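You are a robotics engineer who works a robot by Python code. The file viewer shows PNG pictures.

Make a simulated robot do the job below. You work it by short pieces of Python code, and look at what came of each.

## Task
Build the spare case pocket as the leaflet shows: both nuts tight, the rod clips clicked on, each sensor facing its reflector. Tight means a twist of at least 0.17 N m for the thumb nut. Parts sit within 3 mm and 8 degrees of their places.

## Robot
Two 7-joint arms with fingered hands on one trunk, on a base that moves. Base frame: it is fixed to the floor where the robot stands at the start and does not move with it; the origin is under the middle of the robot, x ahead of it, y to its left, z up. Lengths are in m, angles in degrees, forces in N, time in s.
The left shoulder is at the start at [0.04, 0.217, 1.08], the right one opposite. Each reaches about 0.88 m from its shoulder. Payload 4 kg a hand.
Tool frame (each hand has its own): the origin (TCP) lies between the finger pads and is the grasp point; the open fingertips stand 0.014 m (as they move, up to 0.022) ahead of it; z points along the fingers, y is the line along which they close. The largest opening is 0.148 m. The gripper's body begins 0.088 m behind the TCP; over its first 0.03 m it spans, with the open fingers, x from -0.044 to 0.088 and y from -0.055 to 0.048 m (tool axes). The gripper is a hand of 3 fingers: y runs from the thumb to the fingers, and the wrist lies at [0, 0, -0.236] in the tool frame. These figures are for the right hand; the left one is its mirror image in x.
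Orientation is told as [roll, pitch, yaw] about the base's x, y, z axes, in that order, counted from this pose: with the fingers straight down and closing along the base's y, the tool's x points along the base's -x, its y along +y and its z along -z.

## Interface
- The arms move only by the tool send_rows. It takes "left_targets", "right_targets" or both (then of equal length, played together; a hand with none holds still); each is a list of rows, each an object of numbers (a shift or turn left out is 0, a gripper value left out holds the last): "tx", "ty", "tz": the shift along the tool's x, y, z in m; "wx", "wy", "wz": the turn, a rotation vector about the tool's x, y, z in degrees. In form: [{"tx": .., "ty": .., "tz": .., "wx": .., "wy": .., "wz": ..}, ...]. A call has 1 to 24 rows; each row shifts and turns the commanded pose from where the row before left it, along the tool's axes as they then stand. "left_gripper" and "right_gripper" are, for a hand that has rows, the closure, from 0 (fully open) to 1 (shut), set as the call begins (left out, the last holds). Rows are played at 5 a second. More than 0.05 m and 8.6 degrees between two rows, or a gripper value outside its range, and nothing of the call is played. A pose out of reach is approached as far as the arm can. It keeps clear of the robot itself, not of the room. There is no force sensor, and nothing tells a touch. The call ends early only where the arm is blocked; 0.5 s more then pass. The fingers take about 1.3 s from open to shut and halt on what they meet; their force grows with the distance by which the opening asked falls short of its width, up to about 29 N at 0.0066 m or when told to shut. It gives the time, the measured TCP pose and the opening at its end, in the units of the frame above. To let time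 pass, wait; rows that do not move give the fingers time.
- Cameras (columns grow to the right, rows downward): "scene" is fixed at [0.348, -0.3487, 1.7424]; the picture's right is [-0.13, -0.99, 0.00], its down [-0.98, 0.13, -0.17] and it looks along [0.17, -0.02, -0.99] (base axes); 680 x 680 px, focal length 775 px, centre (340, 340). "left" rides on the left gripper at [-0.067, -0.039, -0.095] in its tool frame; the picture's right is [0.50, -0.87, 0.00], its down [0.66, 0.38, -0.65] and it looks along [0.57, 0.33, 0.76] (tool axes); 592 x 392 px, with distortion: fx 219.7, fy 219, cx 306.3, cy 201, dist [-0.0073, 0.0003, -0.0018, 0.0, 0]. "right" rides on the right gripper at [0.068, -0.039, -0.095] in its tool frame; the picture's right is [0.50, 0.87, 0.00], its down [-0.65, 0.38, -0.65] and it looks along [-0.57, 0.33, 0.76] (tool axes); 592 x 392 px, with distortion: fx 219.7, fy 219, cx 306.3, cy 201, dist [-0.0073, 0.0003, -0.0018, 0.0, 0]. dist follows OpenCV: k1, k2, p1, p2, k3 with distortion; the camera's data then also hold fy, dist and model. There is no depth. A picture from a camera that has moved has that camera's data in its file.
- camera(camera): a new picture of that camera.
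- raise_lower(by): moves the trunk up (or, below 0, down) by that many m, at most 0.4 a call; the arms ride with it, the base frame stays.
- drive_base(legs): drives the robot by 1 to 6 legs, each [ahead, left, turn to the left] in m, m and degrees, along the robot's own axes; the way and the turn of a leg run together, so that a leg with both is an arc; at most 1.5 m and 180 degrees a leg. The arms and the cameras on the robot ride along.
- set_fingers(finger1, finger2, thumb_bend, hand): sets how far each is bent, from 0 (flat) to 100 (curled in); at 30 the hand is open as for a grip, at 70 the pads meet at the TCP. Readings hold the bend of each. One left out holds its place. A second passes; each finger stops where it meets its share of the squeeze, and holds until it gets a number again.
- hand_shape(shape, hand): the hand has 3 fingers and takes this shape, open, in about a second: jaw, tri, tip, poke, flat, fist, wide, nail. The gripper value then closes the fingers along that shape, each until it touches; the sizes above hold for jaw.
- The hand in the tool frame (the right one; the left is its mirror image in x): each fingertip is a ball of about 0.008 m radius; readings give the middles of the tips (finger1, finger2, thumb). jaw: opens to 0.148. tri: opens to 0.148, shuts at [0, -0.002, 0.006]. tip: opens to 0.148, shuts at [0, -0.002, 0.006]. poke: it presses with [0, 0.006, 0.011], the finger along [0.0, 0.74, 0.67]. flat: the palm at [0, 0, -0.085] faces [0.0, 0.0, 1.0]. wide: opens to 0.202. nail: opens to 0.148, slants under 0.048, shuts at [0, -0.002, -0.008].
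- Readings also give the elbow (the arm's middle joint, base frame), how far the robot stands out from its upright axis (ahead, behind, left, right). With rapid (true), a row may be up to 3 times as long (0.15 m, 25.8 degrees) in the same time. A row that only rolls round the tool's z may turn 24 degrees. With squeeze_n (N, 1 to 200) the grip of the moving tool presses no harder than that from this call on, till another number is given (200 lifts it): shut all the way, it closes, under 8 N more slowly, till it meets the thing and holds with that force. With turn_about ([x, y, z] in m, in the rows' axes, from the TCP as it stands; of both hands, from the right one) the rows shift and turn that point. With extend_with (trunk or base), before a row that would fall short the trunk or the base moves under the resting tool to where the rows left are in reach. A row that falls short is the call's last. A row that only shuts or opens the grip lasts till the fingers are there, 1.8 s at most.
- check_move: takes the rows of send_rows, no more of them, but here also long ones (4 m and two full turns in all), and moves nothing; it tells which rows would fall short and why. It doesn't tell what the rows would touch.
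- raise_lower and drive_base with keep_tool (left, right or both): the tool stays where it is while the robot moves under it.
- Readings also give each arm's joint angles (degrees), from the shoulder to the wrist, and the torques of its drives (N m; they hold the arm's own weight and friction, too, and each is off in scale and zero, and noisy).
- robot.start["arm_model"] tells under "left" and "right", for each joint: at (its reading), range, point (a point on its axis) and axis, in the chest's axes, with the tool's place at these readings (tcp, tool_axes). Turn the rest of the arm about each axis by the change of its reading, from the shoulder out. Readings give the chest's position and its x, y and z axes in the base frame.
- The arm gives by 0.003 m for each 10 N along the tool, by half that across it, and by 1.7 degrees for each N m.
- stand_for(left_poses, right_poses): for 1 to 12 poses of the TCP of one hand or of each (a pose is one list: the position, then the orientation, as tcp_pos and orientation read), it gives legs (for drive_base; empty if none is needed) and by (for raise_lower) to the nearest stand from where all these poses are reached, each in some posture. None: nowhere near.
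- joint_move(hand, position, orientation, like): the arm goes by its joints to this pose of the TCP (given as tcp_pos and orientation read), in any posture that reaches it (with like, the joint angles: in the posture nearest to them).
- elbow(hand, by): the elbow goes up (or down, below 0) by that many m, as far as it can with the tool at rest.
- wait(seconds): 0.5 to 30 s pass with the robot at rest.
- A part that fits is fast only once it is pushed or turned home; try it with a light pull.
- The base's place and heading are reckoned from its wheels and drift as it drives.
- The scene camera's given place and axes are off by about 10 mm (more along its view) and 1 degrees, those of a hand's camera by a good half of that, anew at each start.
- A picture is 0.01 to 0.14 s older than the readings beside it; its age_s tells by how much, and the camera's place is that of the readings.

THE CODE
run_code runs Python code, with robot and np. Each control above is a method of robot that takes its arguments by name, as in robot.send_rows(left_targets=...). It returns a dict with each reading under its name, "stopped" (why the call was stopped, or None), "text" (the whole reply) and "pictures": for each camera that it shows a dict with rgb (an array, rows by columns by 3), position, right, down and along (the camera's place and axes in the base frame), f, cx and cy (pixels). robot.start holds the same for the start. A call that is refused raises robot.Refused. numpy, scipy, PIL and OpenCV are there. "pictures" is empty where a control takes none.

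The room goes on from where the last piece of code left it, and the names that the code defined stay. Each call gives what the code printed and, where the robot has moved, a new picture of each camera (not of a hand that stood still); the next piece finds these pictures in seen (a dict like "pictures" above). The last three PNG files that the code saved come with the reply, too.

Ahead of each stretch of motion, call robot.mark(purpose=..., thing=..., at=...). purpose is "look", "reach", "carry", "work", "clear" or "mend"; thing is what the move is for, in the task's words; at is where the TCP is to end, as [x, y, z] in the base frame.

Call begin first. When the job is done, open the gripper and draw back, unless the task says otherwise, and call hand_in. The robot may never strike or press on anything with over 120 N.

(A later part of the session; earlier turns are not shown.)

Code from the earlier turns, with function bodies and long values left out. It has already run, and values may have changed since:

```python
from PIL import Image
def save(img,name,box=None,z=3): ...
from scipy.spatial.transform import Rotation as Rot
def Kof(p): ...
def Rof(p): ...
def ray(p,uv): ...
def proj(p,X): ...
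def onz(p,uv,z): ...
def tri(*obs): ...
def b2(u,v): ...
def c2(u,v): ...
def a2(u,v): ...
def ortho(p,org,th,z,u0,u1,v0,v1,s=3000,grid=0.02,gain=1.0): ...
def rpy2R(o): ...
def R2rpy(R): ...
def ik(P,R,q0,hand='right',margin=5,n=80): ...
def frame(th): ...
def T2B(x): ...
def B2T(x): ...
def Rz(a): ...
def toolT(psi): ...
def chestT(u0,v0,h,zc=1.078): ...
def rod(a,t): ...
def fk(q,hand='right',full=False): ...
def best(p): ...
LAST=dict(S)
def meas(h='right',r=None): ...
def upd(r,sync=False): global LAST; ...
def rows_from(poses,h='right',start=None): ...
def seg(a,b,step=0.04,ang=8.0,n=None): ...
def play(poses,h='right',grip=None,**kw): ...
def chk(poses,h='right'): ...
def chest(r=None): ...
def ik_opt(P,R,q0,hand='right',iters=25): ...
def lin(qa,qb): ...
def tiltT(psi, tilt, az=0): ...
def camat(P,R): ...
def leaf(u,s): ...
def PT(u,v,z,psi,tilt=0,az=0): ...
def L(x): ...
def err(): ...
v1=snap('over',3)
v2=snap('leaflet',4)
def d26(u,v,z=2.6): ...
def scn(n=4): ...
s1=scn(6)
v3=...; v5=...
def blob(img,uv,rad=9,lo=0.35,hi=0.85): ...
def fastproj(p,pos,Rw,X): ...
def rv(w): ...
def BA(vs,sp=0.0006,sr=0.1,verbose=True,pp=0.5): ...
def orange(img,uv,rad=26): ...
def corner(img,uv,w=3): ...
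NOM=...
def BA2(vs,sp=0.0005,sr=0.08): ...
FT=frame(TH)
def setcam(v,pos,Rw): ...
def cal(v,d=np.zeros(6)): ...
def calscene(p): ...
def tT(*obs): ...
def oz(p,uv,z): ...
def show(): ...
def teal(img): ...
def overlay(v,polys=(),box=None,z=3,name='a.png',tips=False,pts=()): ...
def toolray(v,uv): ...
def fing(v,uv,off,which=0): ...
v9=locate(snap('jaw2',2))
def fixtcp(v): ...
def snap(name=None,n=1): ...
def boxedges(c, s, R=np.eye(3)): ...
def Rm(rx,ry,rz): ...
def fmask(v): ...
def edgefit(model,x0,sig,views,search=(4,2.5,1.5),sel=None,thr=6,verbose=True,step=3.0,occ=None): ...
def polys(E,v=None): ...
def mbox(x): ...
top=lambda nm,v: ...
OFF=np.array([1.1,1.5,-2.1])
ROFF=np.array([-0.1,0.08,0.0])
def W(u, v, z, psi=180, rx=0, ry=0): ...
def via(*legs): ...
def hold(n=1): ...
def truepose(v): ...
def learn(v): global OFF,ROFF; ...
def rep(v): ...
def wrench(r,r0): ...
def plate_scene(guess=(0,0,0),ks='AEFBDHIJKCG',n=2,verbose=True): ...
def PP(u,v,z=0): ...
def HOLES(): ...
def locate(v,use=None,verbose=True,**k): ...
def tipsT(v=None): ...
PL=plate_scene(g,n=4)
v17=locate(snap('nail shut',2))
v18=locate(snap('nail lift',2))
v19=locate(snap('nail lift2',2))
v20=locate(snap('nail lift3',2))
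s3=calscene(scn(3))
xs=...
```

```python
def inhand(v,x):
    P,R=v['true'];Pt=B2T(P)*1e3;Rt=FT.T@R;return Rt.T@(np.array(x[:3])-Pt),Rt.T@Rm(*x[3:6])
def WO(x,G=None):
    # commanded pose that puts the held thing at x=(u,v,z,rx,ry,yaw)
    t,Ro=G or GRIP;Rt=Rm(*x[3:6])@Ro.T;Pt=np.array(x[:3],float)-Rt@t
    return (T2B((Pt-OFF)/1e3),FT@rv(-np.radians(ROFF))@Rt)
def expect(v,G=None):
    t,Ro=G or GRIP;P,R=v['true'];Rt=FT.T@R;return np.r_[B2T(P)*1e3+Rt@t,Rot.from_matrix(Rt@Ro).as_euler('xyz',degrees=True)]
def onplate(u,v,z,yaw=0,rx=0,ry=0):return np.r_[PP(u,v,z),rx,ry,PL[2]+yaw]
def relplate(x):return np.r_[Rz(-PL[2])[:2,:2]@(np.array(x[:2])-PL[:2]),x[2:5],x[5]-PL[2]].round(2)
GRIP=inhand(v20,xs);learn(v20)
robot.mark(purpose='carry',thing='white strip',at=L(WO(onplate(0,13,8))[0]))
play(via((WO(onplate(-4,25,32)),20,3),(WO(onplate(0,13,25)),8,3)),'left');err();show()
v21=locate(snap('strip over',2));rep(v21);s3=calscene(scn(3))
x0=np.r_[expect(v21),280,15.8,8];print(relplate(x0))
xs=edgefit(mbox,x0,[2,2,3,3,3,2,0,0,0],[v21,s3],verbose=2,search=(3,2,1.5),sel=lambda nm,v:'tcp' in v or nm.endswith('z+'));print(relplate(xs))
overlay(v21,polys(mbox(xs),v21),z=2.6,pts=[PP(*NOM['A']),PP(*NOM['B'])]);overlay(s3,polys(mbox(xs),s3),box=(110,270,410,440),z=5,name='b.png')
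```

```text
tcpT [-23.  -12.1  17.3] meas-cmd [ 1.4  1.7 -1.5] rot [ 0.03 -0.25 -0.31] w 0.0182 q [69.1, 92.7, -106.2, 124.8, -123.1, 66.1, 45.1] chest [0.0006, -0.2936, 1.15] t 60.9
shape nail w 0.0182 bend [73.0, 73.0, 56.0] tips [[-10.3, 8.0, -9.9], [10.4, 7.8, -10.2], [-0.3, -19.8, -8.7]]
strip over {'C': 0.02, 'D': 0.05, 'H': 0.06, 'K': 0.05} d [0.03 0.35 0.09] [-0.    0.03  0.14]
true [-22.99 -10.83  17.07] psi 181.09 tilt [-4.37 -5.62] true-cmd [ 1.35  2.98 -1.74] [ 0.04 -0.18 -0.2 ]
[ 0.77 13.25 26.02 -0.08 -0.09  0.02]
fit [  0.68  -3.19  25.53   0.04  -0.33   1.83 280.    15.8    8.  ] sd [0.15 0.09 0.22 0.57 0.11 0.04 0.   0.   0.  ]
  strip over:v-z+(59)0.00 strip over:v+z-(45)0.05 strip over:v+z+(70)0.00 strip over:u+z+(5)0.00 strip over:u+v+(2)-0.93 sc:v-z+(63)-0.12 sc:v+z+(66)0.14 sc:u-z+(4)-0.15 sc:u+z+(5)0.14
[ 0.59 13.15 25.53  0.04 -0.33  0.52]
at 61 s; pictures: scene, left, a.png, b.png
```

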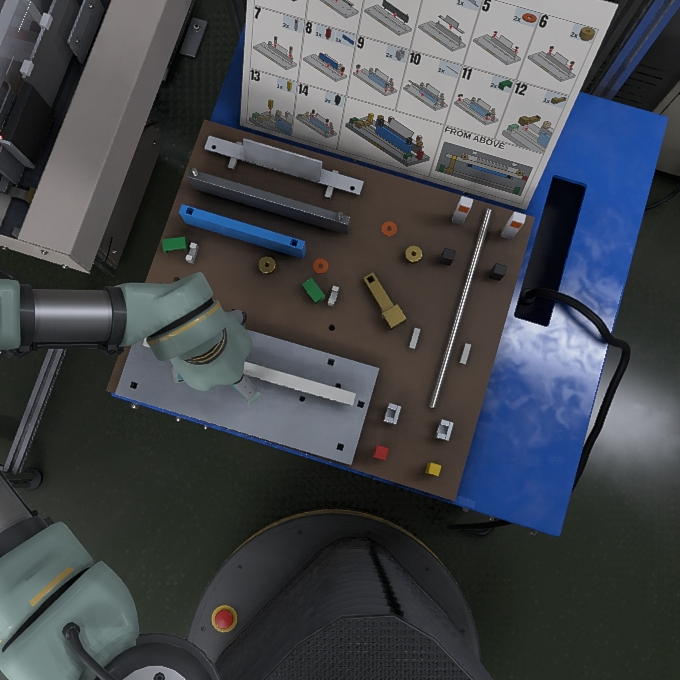

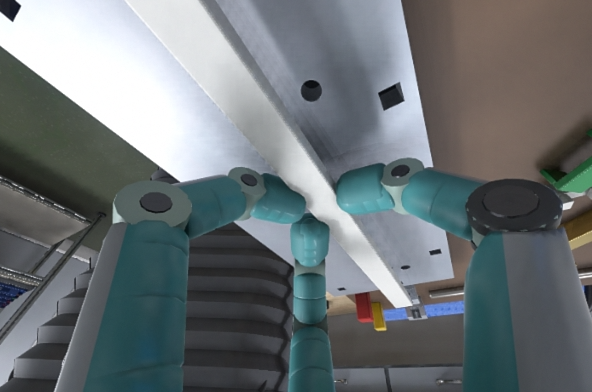

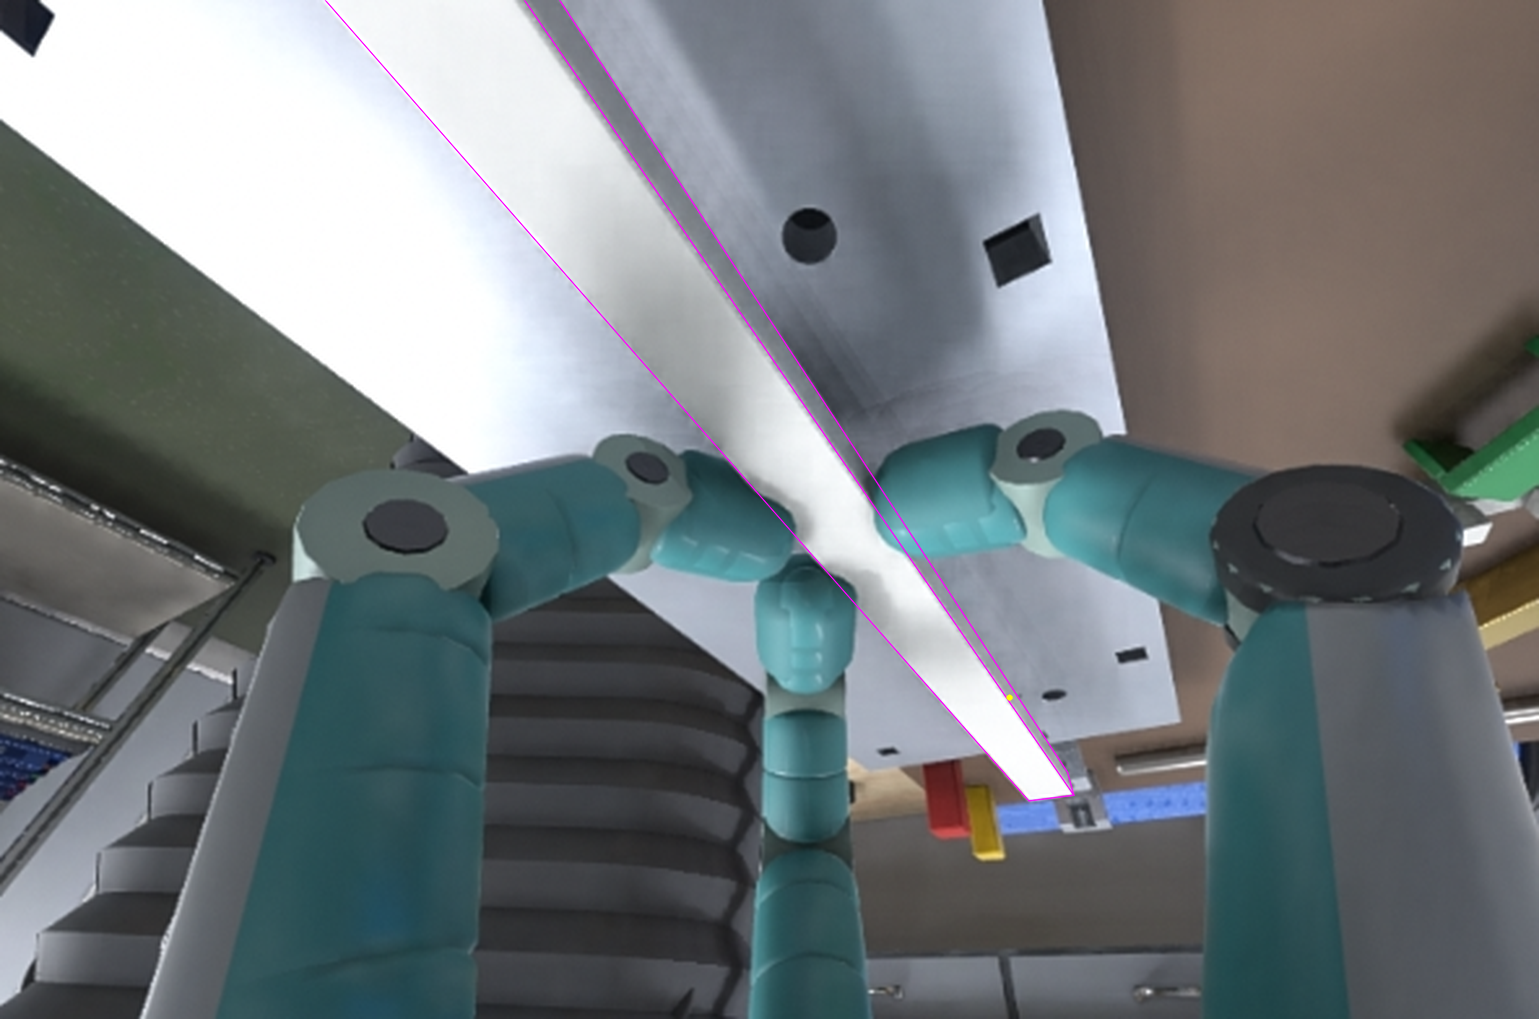

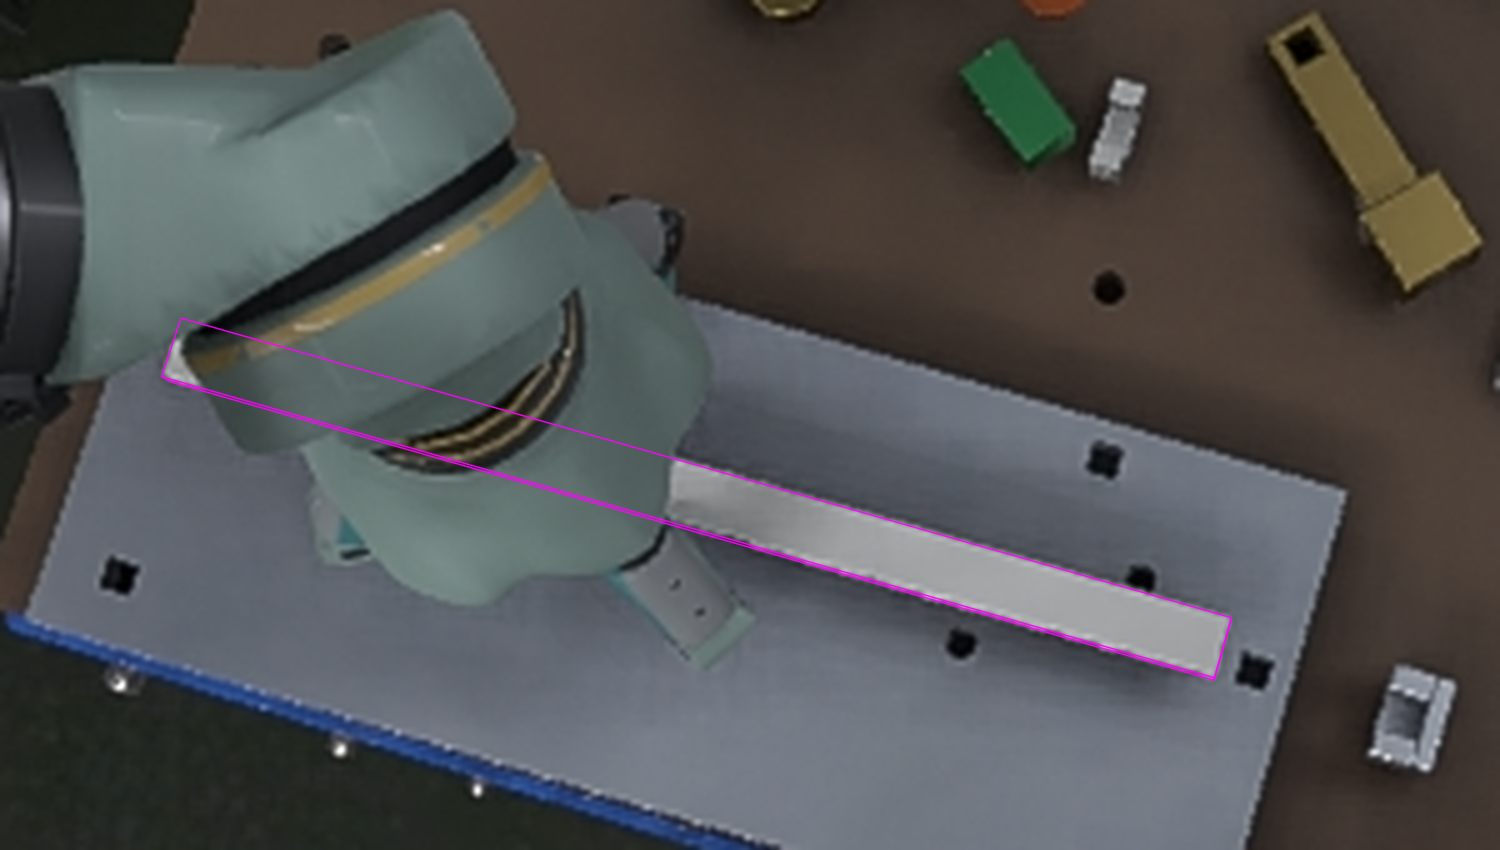

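```python
ssel=lambda nm,v:'tcp' in v or nm.endswith('z+')
def track(model,dims,name,sig=(2,2,3,3,3,2),scene=True,sel=ssel,search=(3,2,1.5),verbose=1,x0=None,**k):
    v=locate(snap(name,2));rep(v);vs=[v]+([calscene(scn(3))] if scene else [])
    xe=np.r_[expect(v),dims];print('expect',relplate(xe))
    x=edgefit(model,xe if x0 is None else np.r_[x0,dims],list(sig)+[0]*len(dims),vs,verbose=verbose,search=search,sel=sel,**k);print('rel plate',relplate(x))
    return v,x,vs[-1]
GRIP=inhand(v21,xs);learn(v21)
play(via((WO(onplate(0,13,20.5)),3,1)),'left');err()
v22,xs,s3=track(mbox,[280,15.8,8],'strip near')
```

```text
tcpT [-25.7 -12.7  12.6] meas-cmd [-0.6  1.  -1.4] rot [ 0.27  0.03 -0.17] w 0.0182 q [68.5, 92.3, -106.5, 124.6, -124.1, 65.8, 45.5] chest [0.0005, -0.2936, 1.15] t 62.0
strip near {'C': 0.02, 'D': 0.14, 'H': 0.04, 'K': 0.12} d [ 0.55  0.69 -1.21] [ 0.    0.08 -0.07]
true [-24.68 -11.14  12.61] psi 180.62 tilt [-4.29 -4.97] true-cmd [ 0.37  2.62 -1.3 ] [ 0.21  0.12 -0.19]
expect [-0.95 12.65 20.83  0.18  0.29  0.01]
fit [ -0.8   -3.67  21.04   0.16   0.31   1.32 280.    15.8    8.  ] sd [0.15 0.08 0.2  0.57 0.09 0.05 0.   0.   0.  ]
rel plate [-0.89 12.71 21.04  0.16  0.31  0.01]
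at 62 s; pictures: scene, left
```

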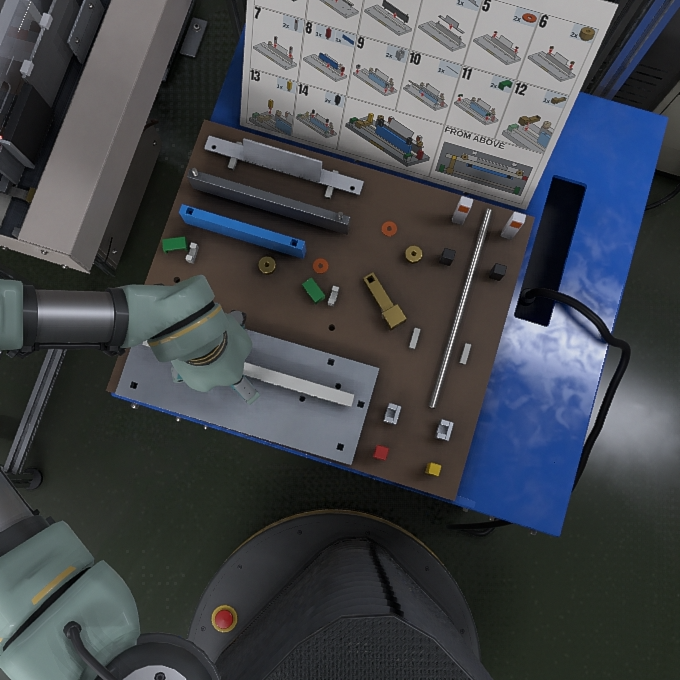

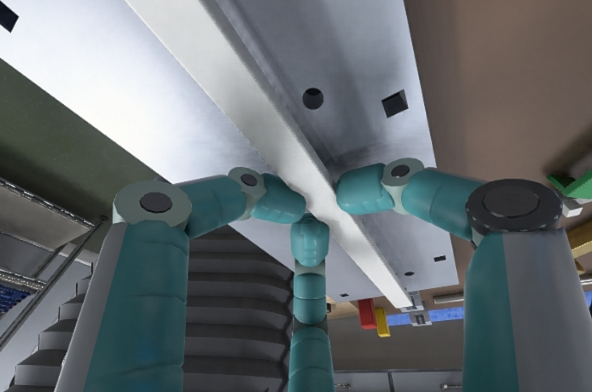

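```python
GRIP=inhand(v22,xs);learn(v22)
play(via((WO(onplate(-0.1,13,19.5)),3,1),(WO(onplate(-0.1,13,15.5)),2,1)),'left');err()
v23,xs,s3=track(mbox,[280,15.8,8],'strip in')
```

```text
tcpT [-23.6 -12.3   6.6] meas-cmd [ 0.6  1.1 -1.7] rot [ 0.33 -0.26 -0.07] w 0.0182 q [67.8, 91.8, -107.0, 123.8, -123.7, 64.0, 45.9] chest [0.0006, -0.2936, 1.15] t 63.0
strip in {'C': 0.04, 'D': 0.19, 'G': 0.05, 'H': 0.07, 'K': 0.07} d [-0.76  0.33 -0.68] [-0.    0.07  0.03]
true [-23.92 -11.16   6.23] psi 180.67 tilt [-4.33 -5.48] true-cmd [ 0.3   2.31 -2.04] [ 0.31 -0.07 -0.09]
expect [-0.22 12.72 14.86  0.1  -0.19  0.1 ]
fit [ -0.26  -3.58  14.95   0.03  -0.29   1.41 280.    15.8    8.  ] sd [0.14 0.08 0.18 0.55 0.09 0.04 0.   0.   0.  ]
rel plate [-0.35 12.78 14.95  0.03 -0.29  0.1 ]
at 63 s; pictures: scene, left
```

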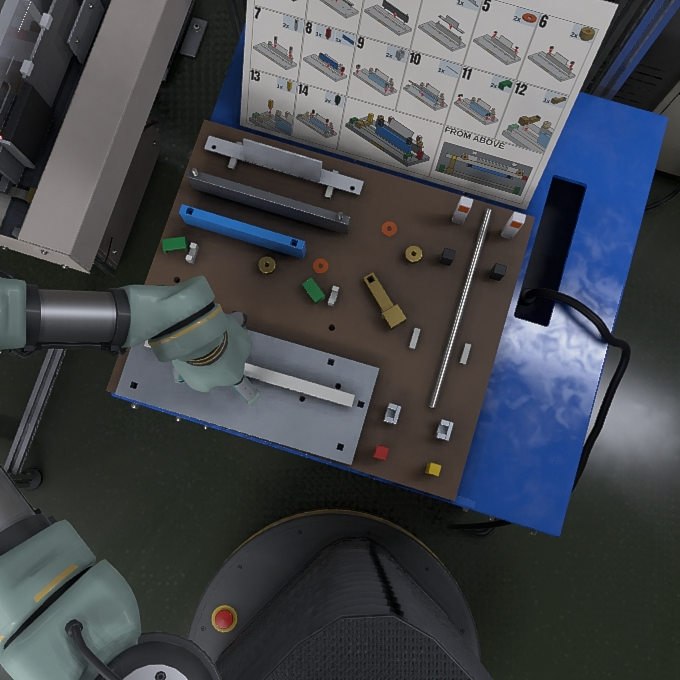

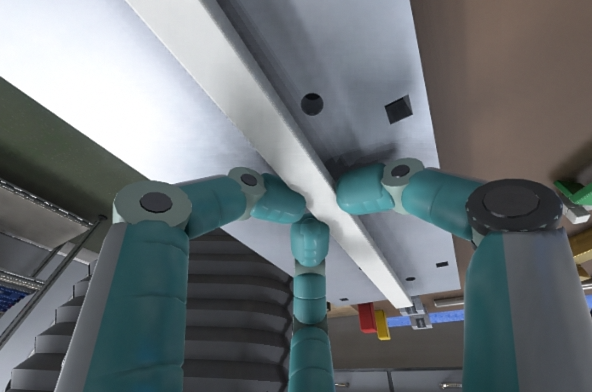

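```python
GRIP=inhand(v23,xs);learn(v23)
play(via((WO(onplate(-0.1,12.95,9.0)),2,1)),'left');err();show()
v24,xs,s3=track(mbox,[280,15.8,8],'strip in2')
```

```text
tcpT [-25.6 -11.3   1.4] meas-cmd [-1.6  2.  -1.1] rot [0.16 0.05 0.01] w 0.0182 q [67.3, 90.8, -107.3, 123.1, -124.1, 63.8, 46.6] chest [0.0004, -0.2937, 1.15] t 64.0
shape nail w 0.0182 bend [73.0, 73.0, 56.0] tips [[-10.3, 8.0, -9.9], [10.4, 7.8, -10.2], [-0.3, -19.8, -8.7]]
strip in2 {'G': 0.02, 'H': 0.11, 'K': 0.08} d [-0.32 -0.1  -0.89] [-0.03  0.06  0.04]
true [-23.64 -10.55   0.75] psi 180.73 tilt [-4.59 -4.99] true-cmd [ 0.38  2.71 -1.69] [0.08 0.13 0.02]
expect [ 0.01 13.43  9.23 -0.23  0.21  0.11]
fit [  0.13  -3.12   9.26  -0.48   0.05   1.41 280.    15.8    8.  ] sd [0.15 0.09 0.19 0.62 0.09 0.05 0.   0.   0.  ]
rel plate [ 0.05 13.24  9.26 -0.48  0.05  0.1 ]
at 64 s; pictures: scene, left
```

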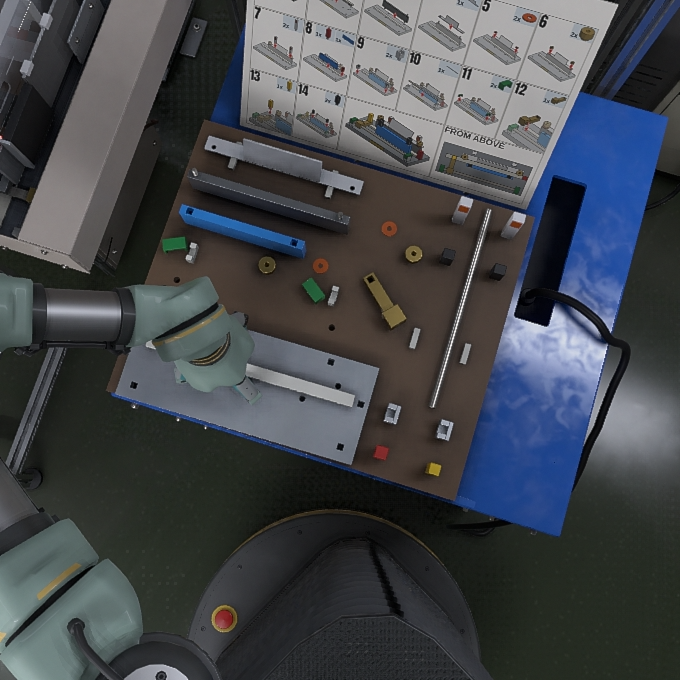

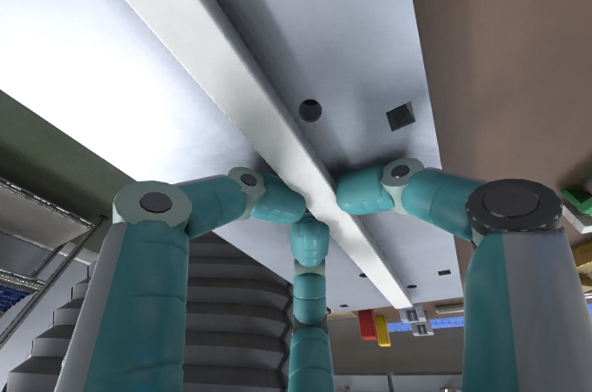

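```python
GRIP=inhand(v24,xs);learn(v24);T0=LAST['left_joint torques']
robot.mark(purpose='work',thing='white strip',at=L(WO(onplate(0,13,8))[0]))
play(via((WO(onplate(0,13.1,4.5)),2,1)),'left');err();show();print(wrench(LAST,T0))
v25,xs,s3=track(mbox,[280,15.8,8],'strip push',x0=onplate(0,13,8))
```

```text
tcpT [-24.1  -9.6  -1.2] meas-cmd [0.  3.7 1.2] rot [ 0.48 -0.1   0.18] w 0.0194 q [66.9, 90.8, -107.4, 123.2, -125.0, 62.6, 47.6] chest [-0.001, -0.2936, 1.1506] t 65.1
shape nail w 0.0194 bend [73.0, 73.0, 56.0] tips [[-10.3, 8.0, -9.9], [9.7, 7.8, -11.5], [0.2, -19.6, -9.5]]
(array([ 1.9, -1.1, -7.3]), array([-1.42, -1.42, -1.66,  0.12,  0.2 ,  0.11,  0.01]))
strip push {'G': 0.03, 'H': 0.06, 'K': 0.06} d [ 1.42 -0.1   0.37] [-0.02  0.04 -0.05]
true [-23.38 -10.35  -1.1 ] psi 180.70 tilt [-3.77 -5.25] true-cmd [0.71 2.94 1.3 ] [ 0.42 -0.1   0.11]
expect [ 0.28 13.3   7.63  0.34 -0.23  0.09]
fit [  0.16  -3.24   8.44   0.96  -0.2    1.37 280.    15.8    8.  ] sd [0.16 0.09 0.19 0.58 0.09 0.05 0.   0.   0.  ]
rel plate [ 0.08 13.12  8.44  0.96 -0.2   0.06]
at 65 s; pictures: scene
```

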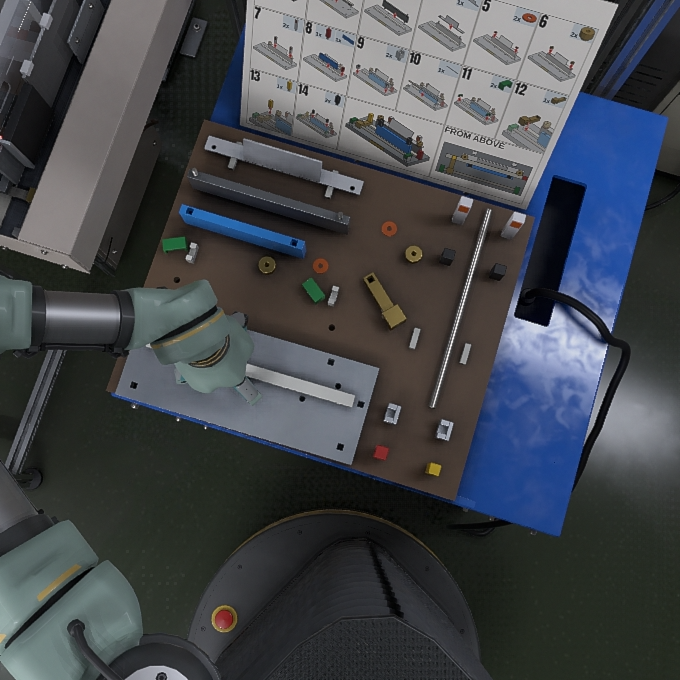

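```python
play(via((WO(onplate(0,13.1,11.5)),3.5,1)),'left');err();show();print(wrench(LAST,T0))
v26,xs,s3=track(mbox,[280,15.8,8],'strip pull',x0=onplate(0,13,9.8),search=(4,2,1.5))
```

```text
tcpT [-24.3 -10.8   1.8] meas-cmd [-0.2  2.5 -2.8] rot [-0.02 -0.01  0.14] w 0.0188 q [67.0, 91.2, -107.0, 123.6, -124.7, 63.6, 47.0] chest [0.0004, -0.2934, 1.1499] t 66.0
shape nail w 0.0188 bend [73.0, 73.0, 56.0] tips [[-10.3, 8.0, -9.9], [9.7, 8.0, -9.7], [0.0, -19.3, -8.5]]
(array([-0.7, -2.9,  3.4]), array([ 0.03,  0.68, -1.07,  0.95,  0.59,  0.35, -0.14]))
strip pull {'D': 0.15, 'G': 0.03, 'H': 0.06, 'K': 0.1} d [ 1.03  0.92 -0.32] [-0.06  0.06  0.03]
true [-24.01 -10.96   2.15] psi 180.81 tilt [-4.12 -5.  ] true-cmd [ 0.08  2.32 -2.46] [0.07 0.16 0.21]
expect [-0.33 12.8  10.72 -0.01  0.03  0.19]
fit [ -0.18  -3.57  10.92   0.22   0.53   1.4  280.    15.8    8.  ] sd [0.15 0.08 0.18 0.58 0.09 0.05 0.   0.   0.  ]
rel plate [-0.27 12.8  10.92  0.22  0.53  0.09]
at 66 s; pictures: scene, left
```

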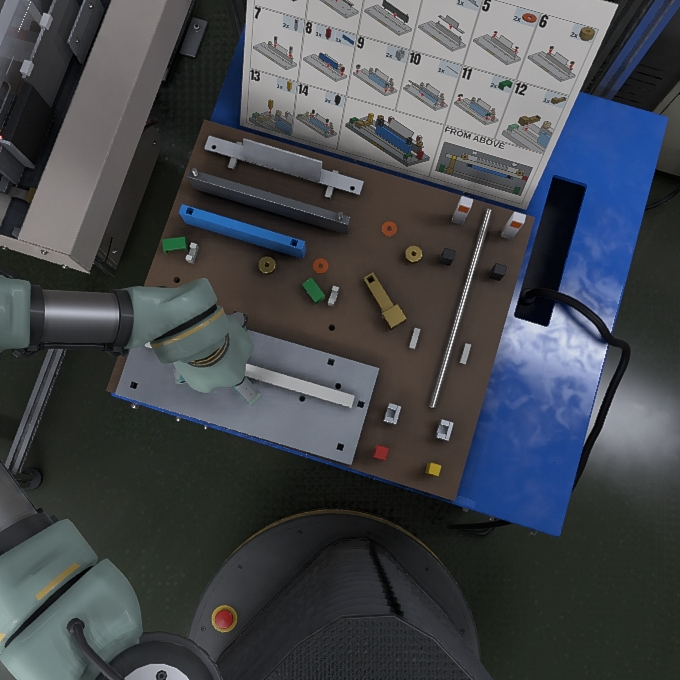

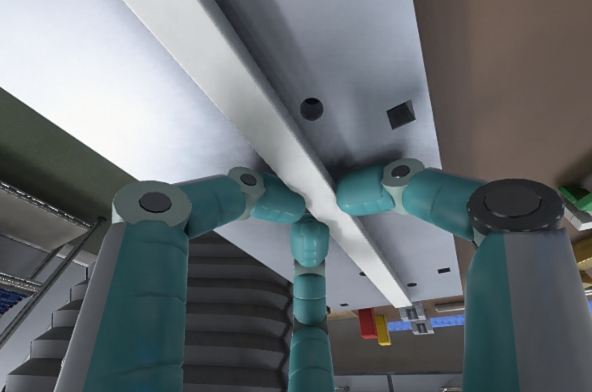

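```python
play(via((WO(onplate(0,13.1,7.5)),2,1)),'left')
play(hold(1),'left',grip=0.76);show()
c=PP(0,13-2)
play(via((W(-24,-10,18,180.7,-3,-3),9),(W(c[0],c[1],20,181.3),25)),'left')
play(hold(1),'left',grip=1.0,squeeze_n=200);show();T0=LAST['left_joint torques']
play(via((W(c[0],c[1],9,181.3),6),(W(c[0],c[1],-3,181.3),3)),'left');err();show();print(wrench(LAST,T0))
v27=locate(snap('press',2));rep(v27);s3=calscene(scn(3))
xs=edgefit(mbox,np.r_[onplate(0,13,8),280,15.8,8],[2,2,3,3,3,2,0,0,0],[v27,s3],search=(2,1.5),sel=ssel);print(relplate(xs))
```

```text
shape nail w 0.0362 bend [66.0, 65.0, 53.0] tips [[-21.2, 12.4, -8.7], [21.9, 12.6, -8.6], [0.0, -26.7, -9.5]]
shape nail w 0.0002 bend [75.0, 75.0, 64.0] tips [[-4.2, 2.5, -7.8], [4.6, 2.7, -7.3], [0.1, -6.3, -7.7]]
tcpT [-0.7 -7.2  7.7] meas-cmd [-0.5  0.9  9. ] rot [-0.02  0.03 -0.07] w 0.0002 q [66.1, 86.2, -104.6, 128.6, -137.8, 72.7, 58.4] chest [-0.0034, -0.2933, 1.151] t 73.7
shape nail w 0.0002 bend [76.0, 76.0, 64.0] tips [[-4.2, 2.5, -7.8], [4.7, 2.8, -8.4], [-0.6, -6.0, -9.1]]
(array([  5.9,   2.3, -30.3]), array([-5.12, -4.98, -3.99, -2.1 , -0.3 , -0.73,  0.02]))
press {'D': 0.12, 'F': 0.39, 'G': 0.04} d [ 0.81  0.37 -0.02] [ 0.   -0.05  0.16]
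true [ 0.79 -6.58  7.14] psi 181.50 tilt [ 0.09 -0.09] true-cmd [1.04 1.49 8.45] [0.17 0.04 0.22]
fit [ -0.35  -3.85   7.91   0.65  -0.31   1.52 280.    15.8    8.  ] sd [0.16 0.1  0.28 0.65 0.12 0.05 0.   0.   0.  ]
[-0.45 12.52  7.91  0.65 -0.31  0.22]
at 74 s; pictures: scene, left
```

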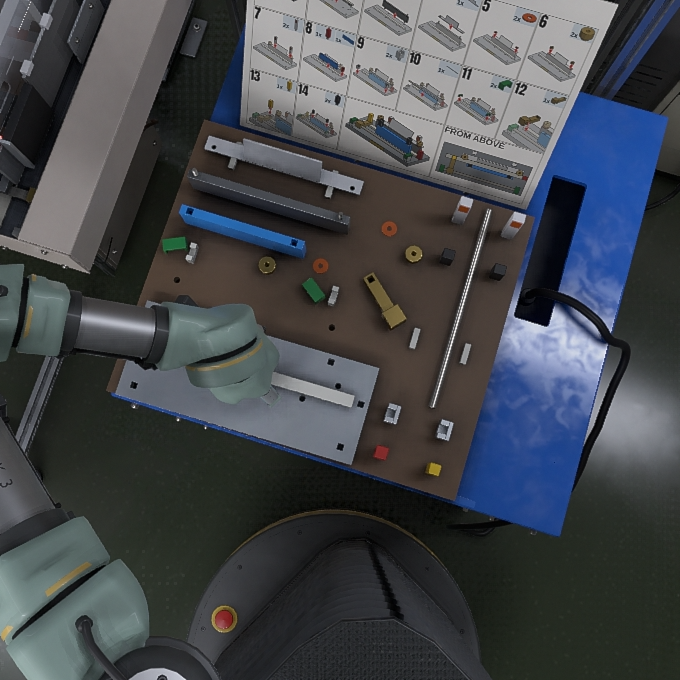

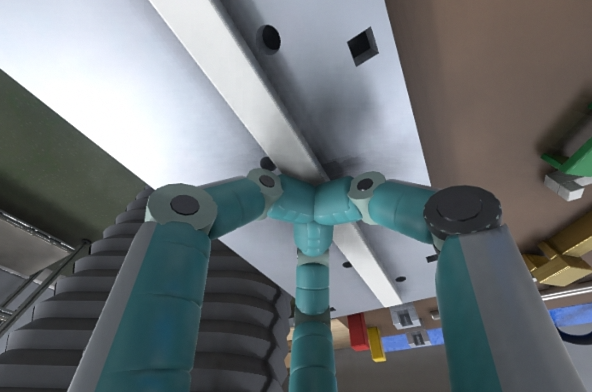

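```python
s4=calscene(scn(4))
xd=edgefit(mbox,[-51,223.5,25,0,0,.45,226,12,42],[3,3,3,0,0,1,4,1,3],[v1,v3,v5,s1,v2],verbose=2,search=(3,2,1.5))
xb=edgefit(mbox,[-68.5,172.2,26,0,0,.5,172,12,43],[3,3,3,0,0,1,4,1,3],[v1,v3,v5,v9,s1],verbose=2,search=(3,2,1.5))
o1=overlay(v3,polys(mbox(xd),v3)+polys(mbox(xb),v3),box=(0,0,260,260),z=4,name=None)
o2=overlay(v1,polys(mbox(xd),v1)+polys(mbox(xb),v1),box=(185,190,315,320),z=8,name=None)
Image.fromarray(np.hstack([o1,o2])).save('a.png')
overlay(s1,polys(mbox(xd),s1)+polys(mbox(xb),s1),box=(170,120,380,270),z=8,name='b.png')
```

```text
fit [-49.21 222.4   26.35   0.     0.     0.43 223.22  11.81  43.71] sd [0.18 0.08 0.11 0.   0.   0.04 0.34 0.08 0.22]
  over:v-z-(70)0.12 over:v-z+(70)0.04 over:v+z+(72)0.09 over:u-z+(3)-0.45 over:u+z-(3)-0.24 over:u+z+(3)-0.32 over:u-v-(14)-0.01 over:u+v-(2)-0.79 over:u+v+(6)0.10 b1:v-z-(73)-0.24 b1:v-z+(27)-0.18 b1:v+z+(11)-0.49 b1:u+z-(2)-0.32 b1:u+z+(3)-0.12 b1:u-v-(11)0.22 b1:u+v-(2)-0.73 b1:u+v+(2)0.18 b3:v-z-(18)0.12 b3:v-z+(8)0.98 b3:v+z+(23)0.21 sc:v-z-(73)0.02 sc:v-z+(74)-0.21 sc:v+z+(72)0.01 sc:u-z+(2)-0.26 sc:u+z-(1)-0.08 sc:u+z+(3)-0.20 sc:u-v-(12)-0.09 sc:u+v-(10)-0.39 sc:u+v+(9)0.93 leaflet:v-z+(16)0.04 leaflet:v+z+(7)0.10 leaflet:u+z-(3)0.33 leaflet:u+z+(3)-0.53 leaflet:u+v-(7)-0.87 leaflet:u+v+(3)-1.39
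fit [-68.74 172.16  27.05   0.     0.     0.49 169.87  11.95  44.67] sd [0.08 0.04 0.08 0.   0.   0.03 0.16 0.04 0.15]
  over:v-z-(49)-0.00 over:v-z+(1)1.12 over:v+z+(1)0.13 over:u+z-(3)-0.13 over:u+v-(14)-0.13 over:u+v+(14)-0.13 b1:v-z-(56)-0.13 b1:v-z+(51)-0.25 b1:v+z+(53)-0.12 b1:u-z+(1)-0.13 b1:u+z-(3)0.12 b1:u+z+(3)-0.13 b1:u-v-(14)0.13 b1:u+v-(14)-0.00 b1:u+v+(14)0.24 b3:v-z-(32)0.06 b3:v-z+(11)0.24 b3:v+z+(28)0.07 b3:u+z+(1)0.12 b3:u+v-(13)-0.00 jaw2:v-z-(29)-0.00 jaw2:v-z+(25)-0.01 jaw2:v+z+(26)-0.00 jaw2:u+v-(10)0.06 sc:v-z-(56)-0.00 sc:v-z+(43)-0.00 sc:v+z+(56)0.25 sc:u-z+(3)-0.00 sc:u+z-(3)-0.00 sc:u+z+(3)-0.25 sc:u-v-(14)0.00 sc:u+v-(9)-0.38 sc:u+v+(14)-0.01
at 74 s; pictures: b.png
```

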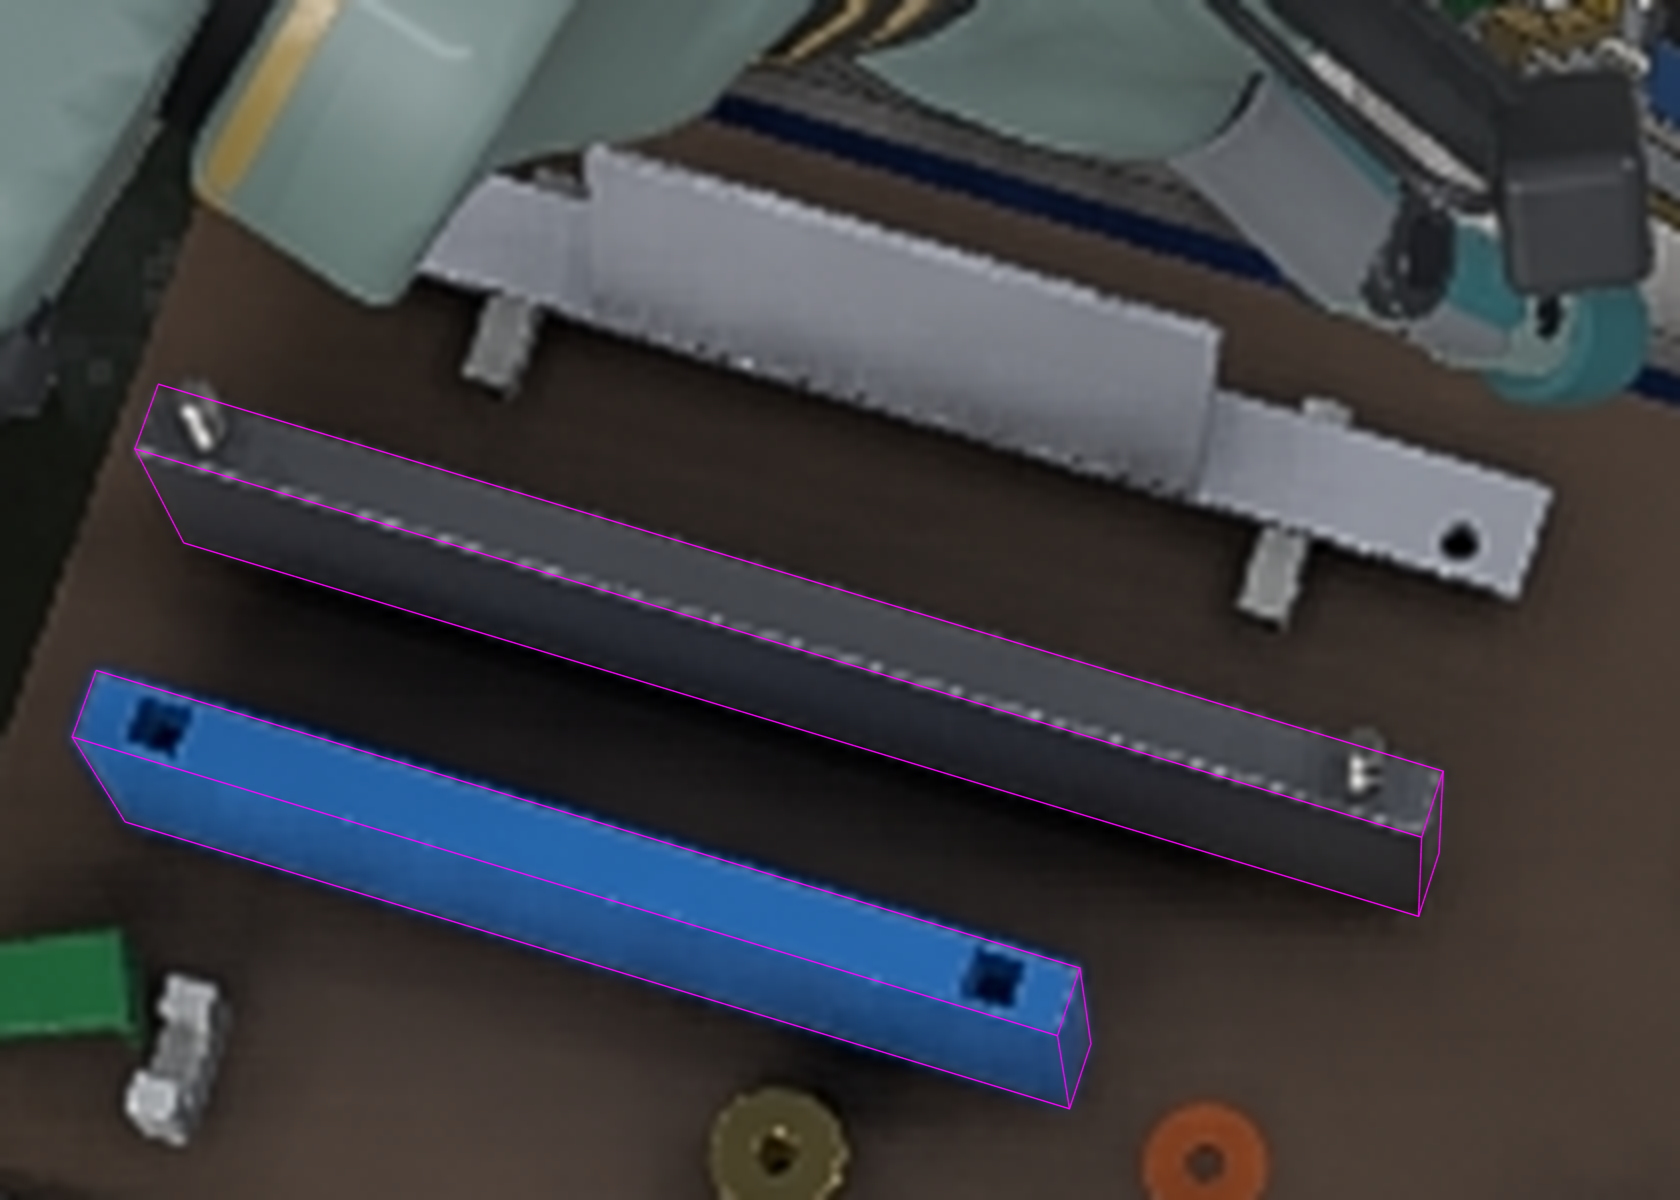

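```python
learn(v24);OFF=np.array([0.6,2.0,-2.0]);ROFF=np.array([0,-0.05,0.])
robot.mark(purpose='reach',thing='dark rail',at=L(T2B([-0.0492,0.2177,0.021])))
play(via((W(c[0],c[1],25,181.3),15),(W(-10,40,72,181),35)),'left')
upd(robot.hand_shape(shape='jaw',hand='left'))
play(via((W(-45,200,75,180.45),25),(W(-49.2,217,52,180.45),10)),'left',grip=0.76);err();show()
v28=locate(snap('pre dark',2));rep(v28)
x=edgefit(mbox,np.r_[xd[:6],224,12,44.5],[1,3,2,0,0,1,0,0,0],[v28],verbose=2);overlay(v28,polys(mbox(x),v28),z=2.6,tips=True)
```

```text
tcpT [-49.2 217.9  52.9] meas-cmd [ 0.6  2.9 -1.1] rot [ 0.3  -0.05 -0.14] w 0.0333 q [76.0, 73.4, -94.7, 79.5, -115.2, 84.4, 10.0] chest [0.0003, -0.2948, 1.1516] t 78.7
shape jaw w 0.0333 bend [66.0, 66.0, 61.0] tips [[-15.3, 8.8, 3.0], [15.5, 8.7, 3.4], [0.6, -23.3, 4.9]]
pre dark {'H': 0.03, 'I': 0.09, 'K': 0.09} d [ 0.26  0.31 -0.55] [0.07 0.02 0.06]
true [-48.59 218.2   53.7 ] psi 180.35 tilt [0.23 0.04] true-cmd [ 1.21  3.2  -0.3 ] [ 0.23 -0.01 -0.1 ]
fit [-47.75 221.8   26.14   0.     0.     0.36 224.    12.    44.5 ] sd [0.82 0.15 0.54 0.   0.   0.05 0.   0.   0.  ]
  pre dark:v-z+(66)0.26 pre dark:v+z-(29)0.12 pre dark:v+z+(54)-0.37 pre dark:u+z+(2)-0.16 pre dark:u+v+(12)0.24
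at 79 s; pictures: scene, left, a.png
```

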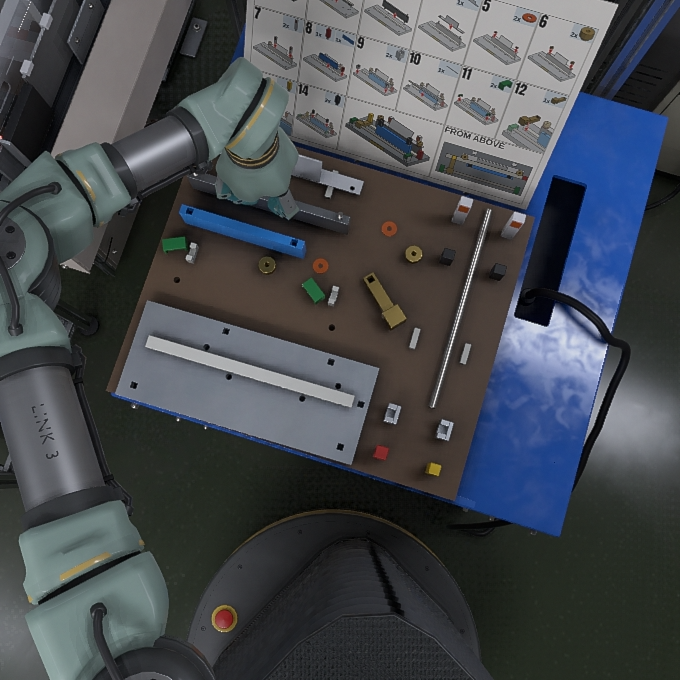

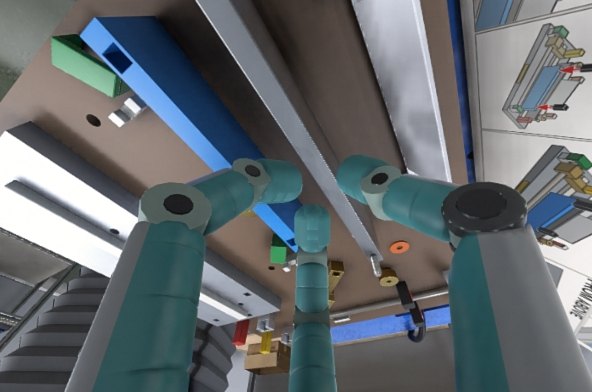

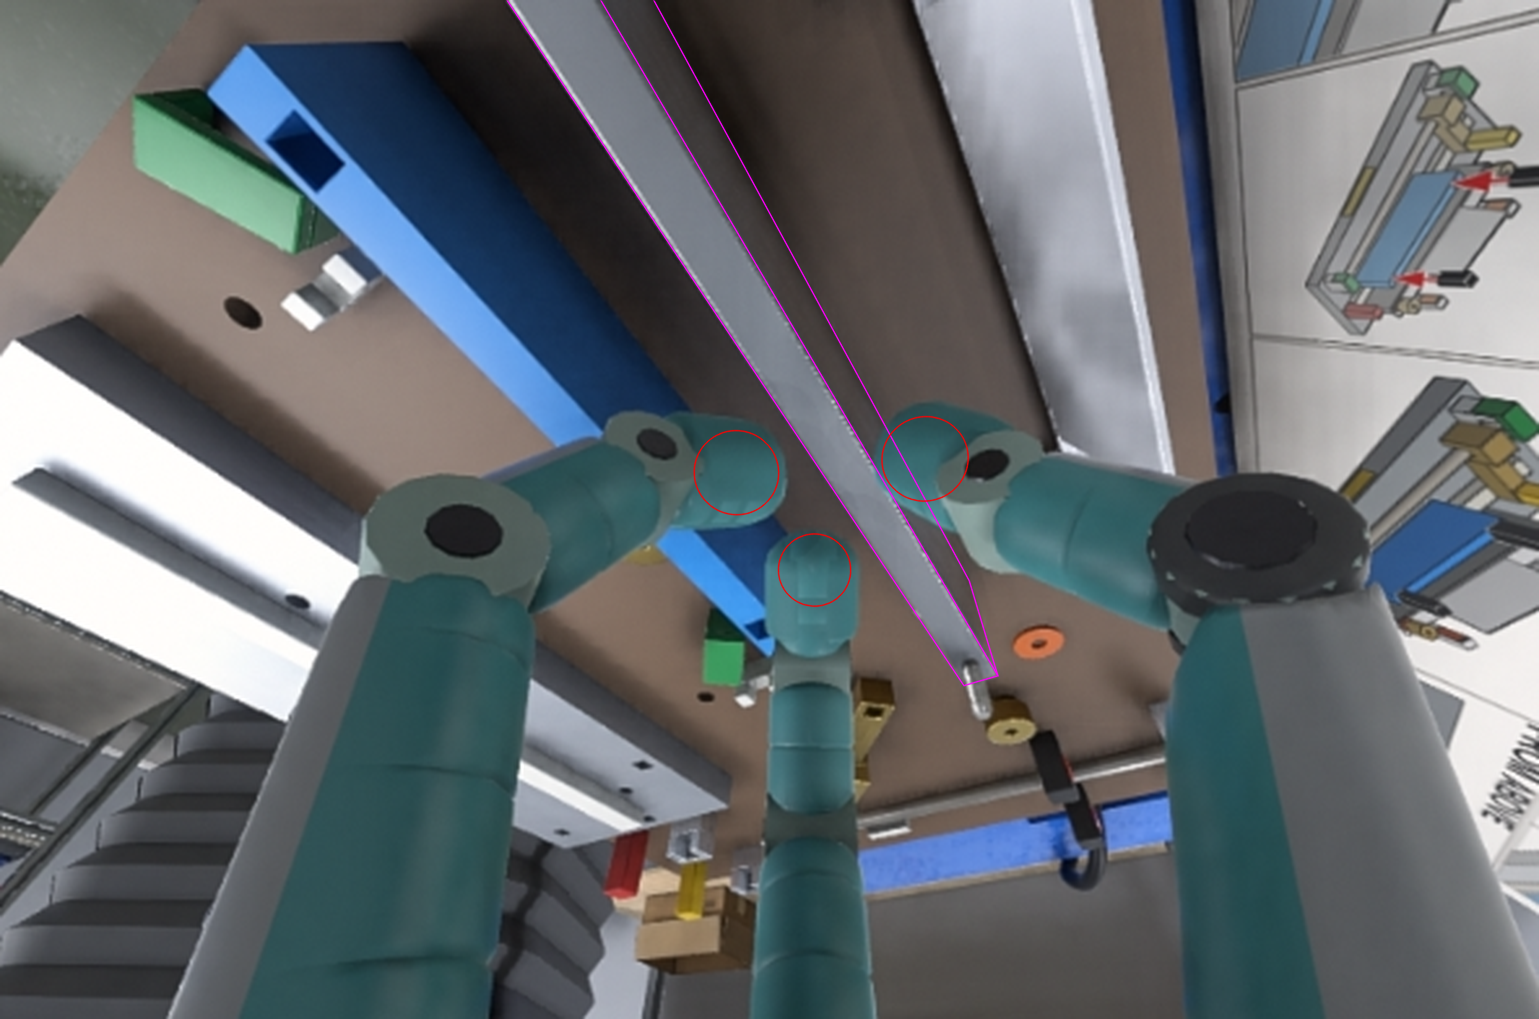

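```python
learn(v28)
play(via((W(-48.8,216.3,42,180.4),6)),'left',grip=0.72);err();show()
v29=locate(snap('pre dark2',2));rep(v29);print(tipsT());overlay(v29,polys(mbox(x),v29),z=4,tips=True,box=(150,100,470,300))
```

```text
tcpT [-48.9 215.6  41.1] meas-cmd [ 1.1  2.5 -1.2] rot [ 0.53 -0.01 -0.19] w 0.0428 q [74.2, 73.2, -94.6, 79.3, -114.6, 82.1, 11.0] chest [0.0003, -0.2947, 1.1516] t 79.8
shape jaw w 0.0428 bend [59.0, 59.0, 58.0] tips [[-25.5, 14.6, 6.9], [24.5, 14.0, 6.4], [-0.5, -28.8, 5.3]]
pre dark2 {'H': 0.11, 'I': 0.18, 'K': 0.03} d [0.04 0.1  0.16] [-0.03 -0.06 -0.03]
true [-48.4  214.92  40.53] psi 180.33 tilt [ 0.17 -0.01] true-cmd [ 1.62  1.82 -1.77] [ 0.4  -0.02 -0.17]
[[-73.8 200.2  33.6]
 [-23.8 201.1  34.1]
 [-49.1 243.7  35.3]]
at 80 s; pictures: scene, left, a.png
```

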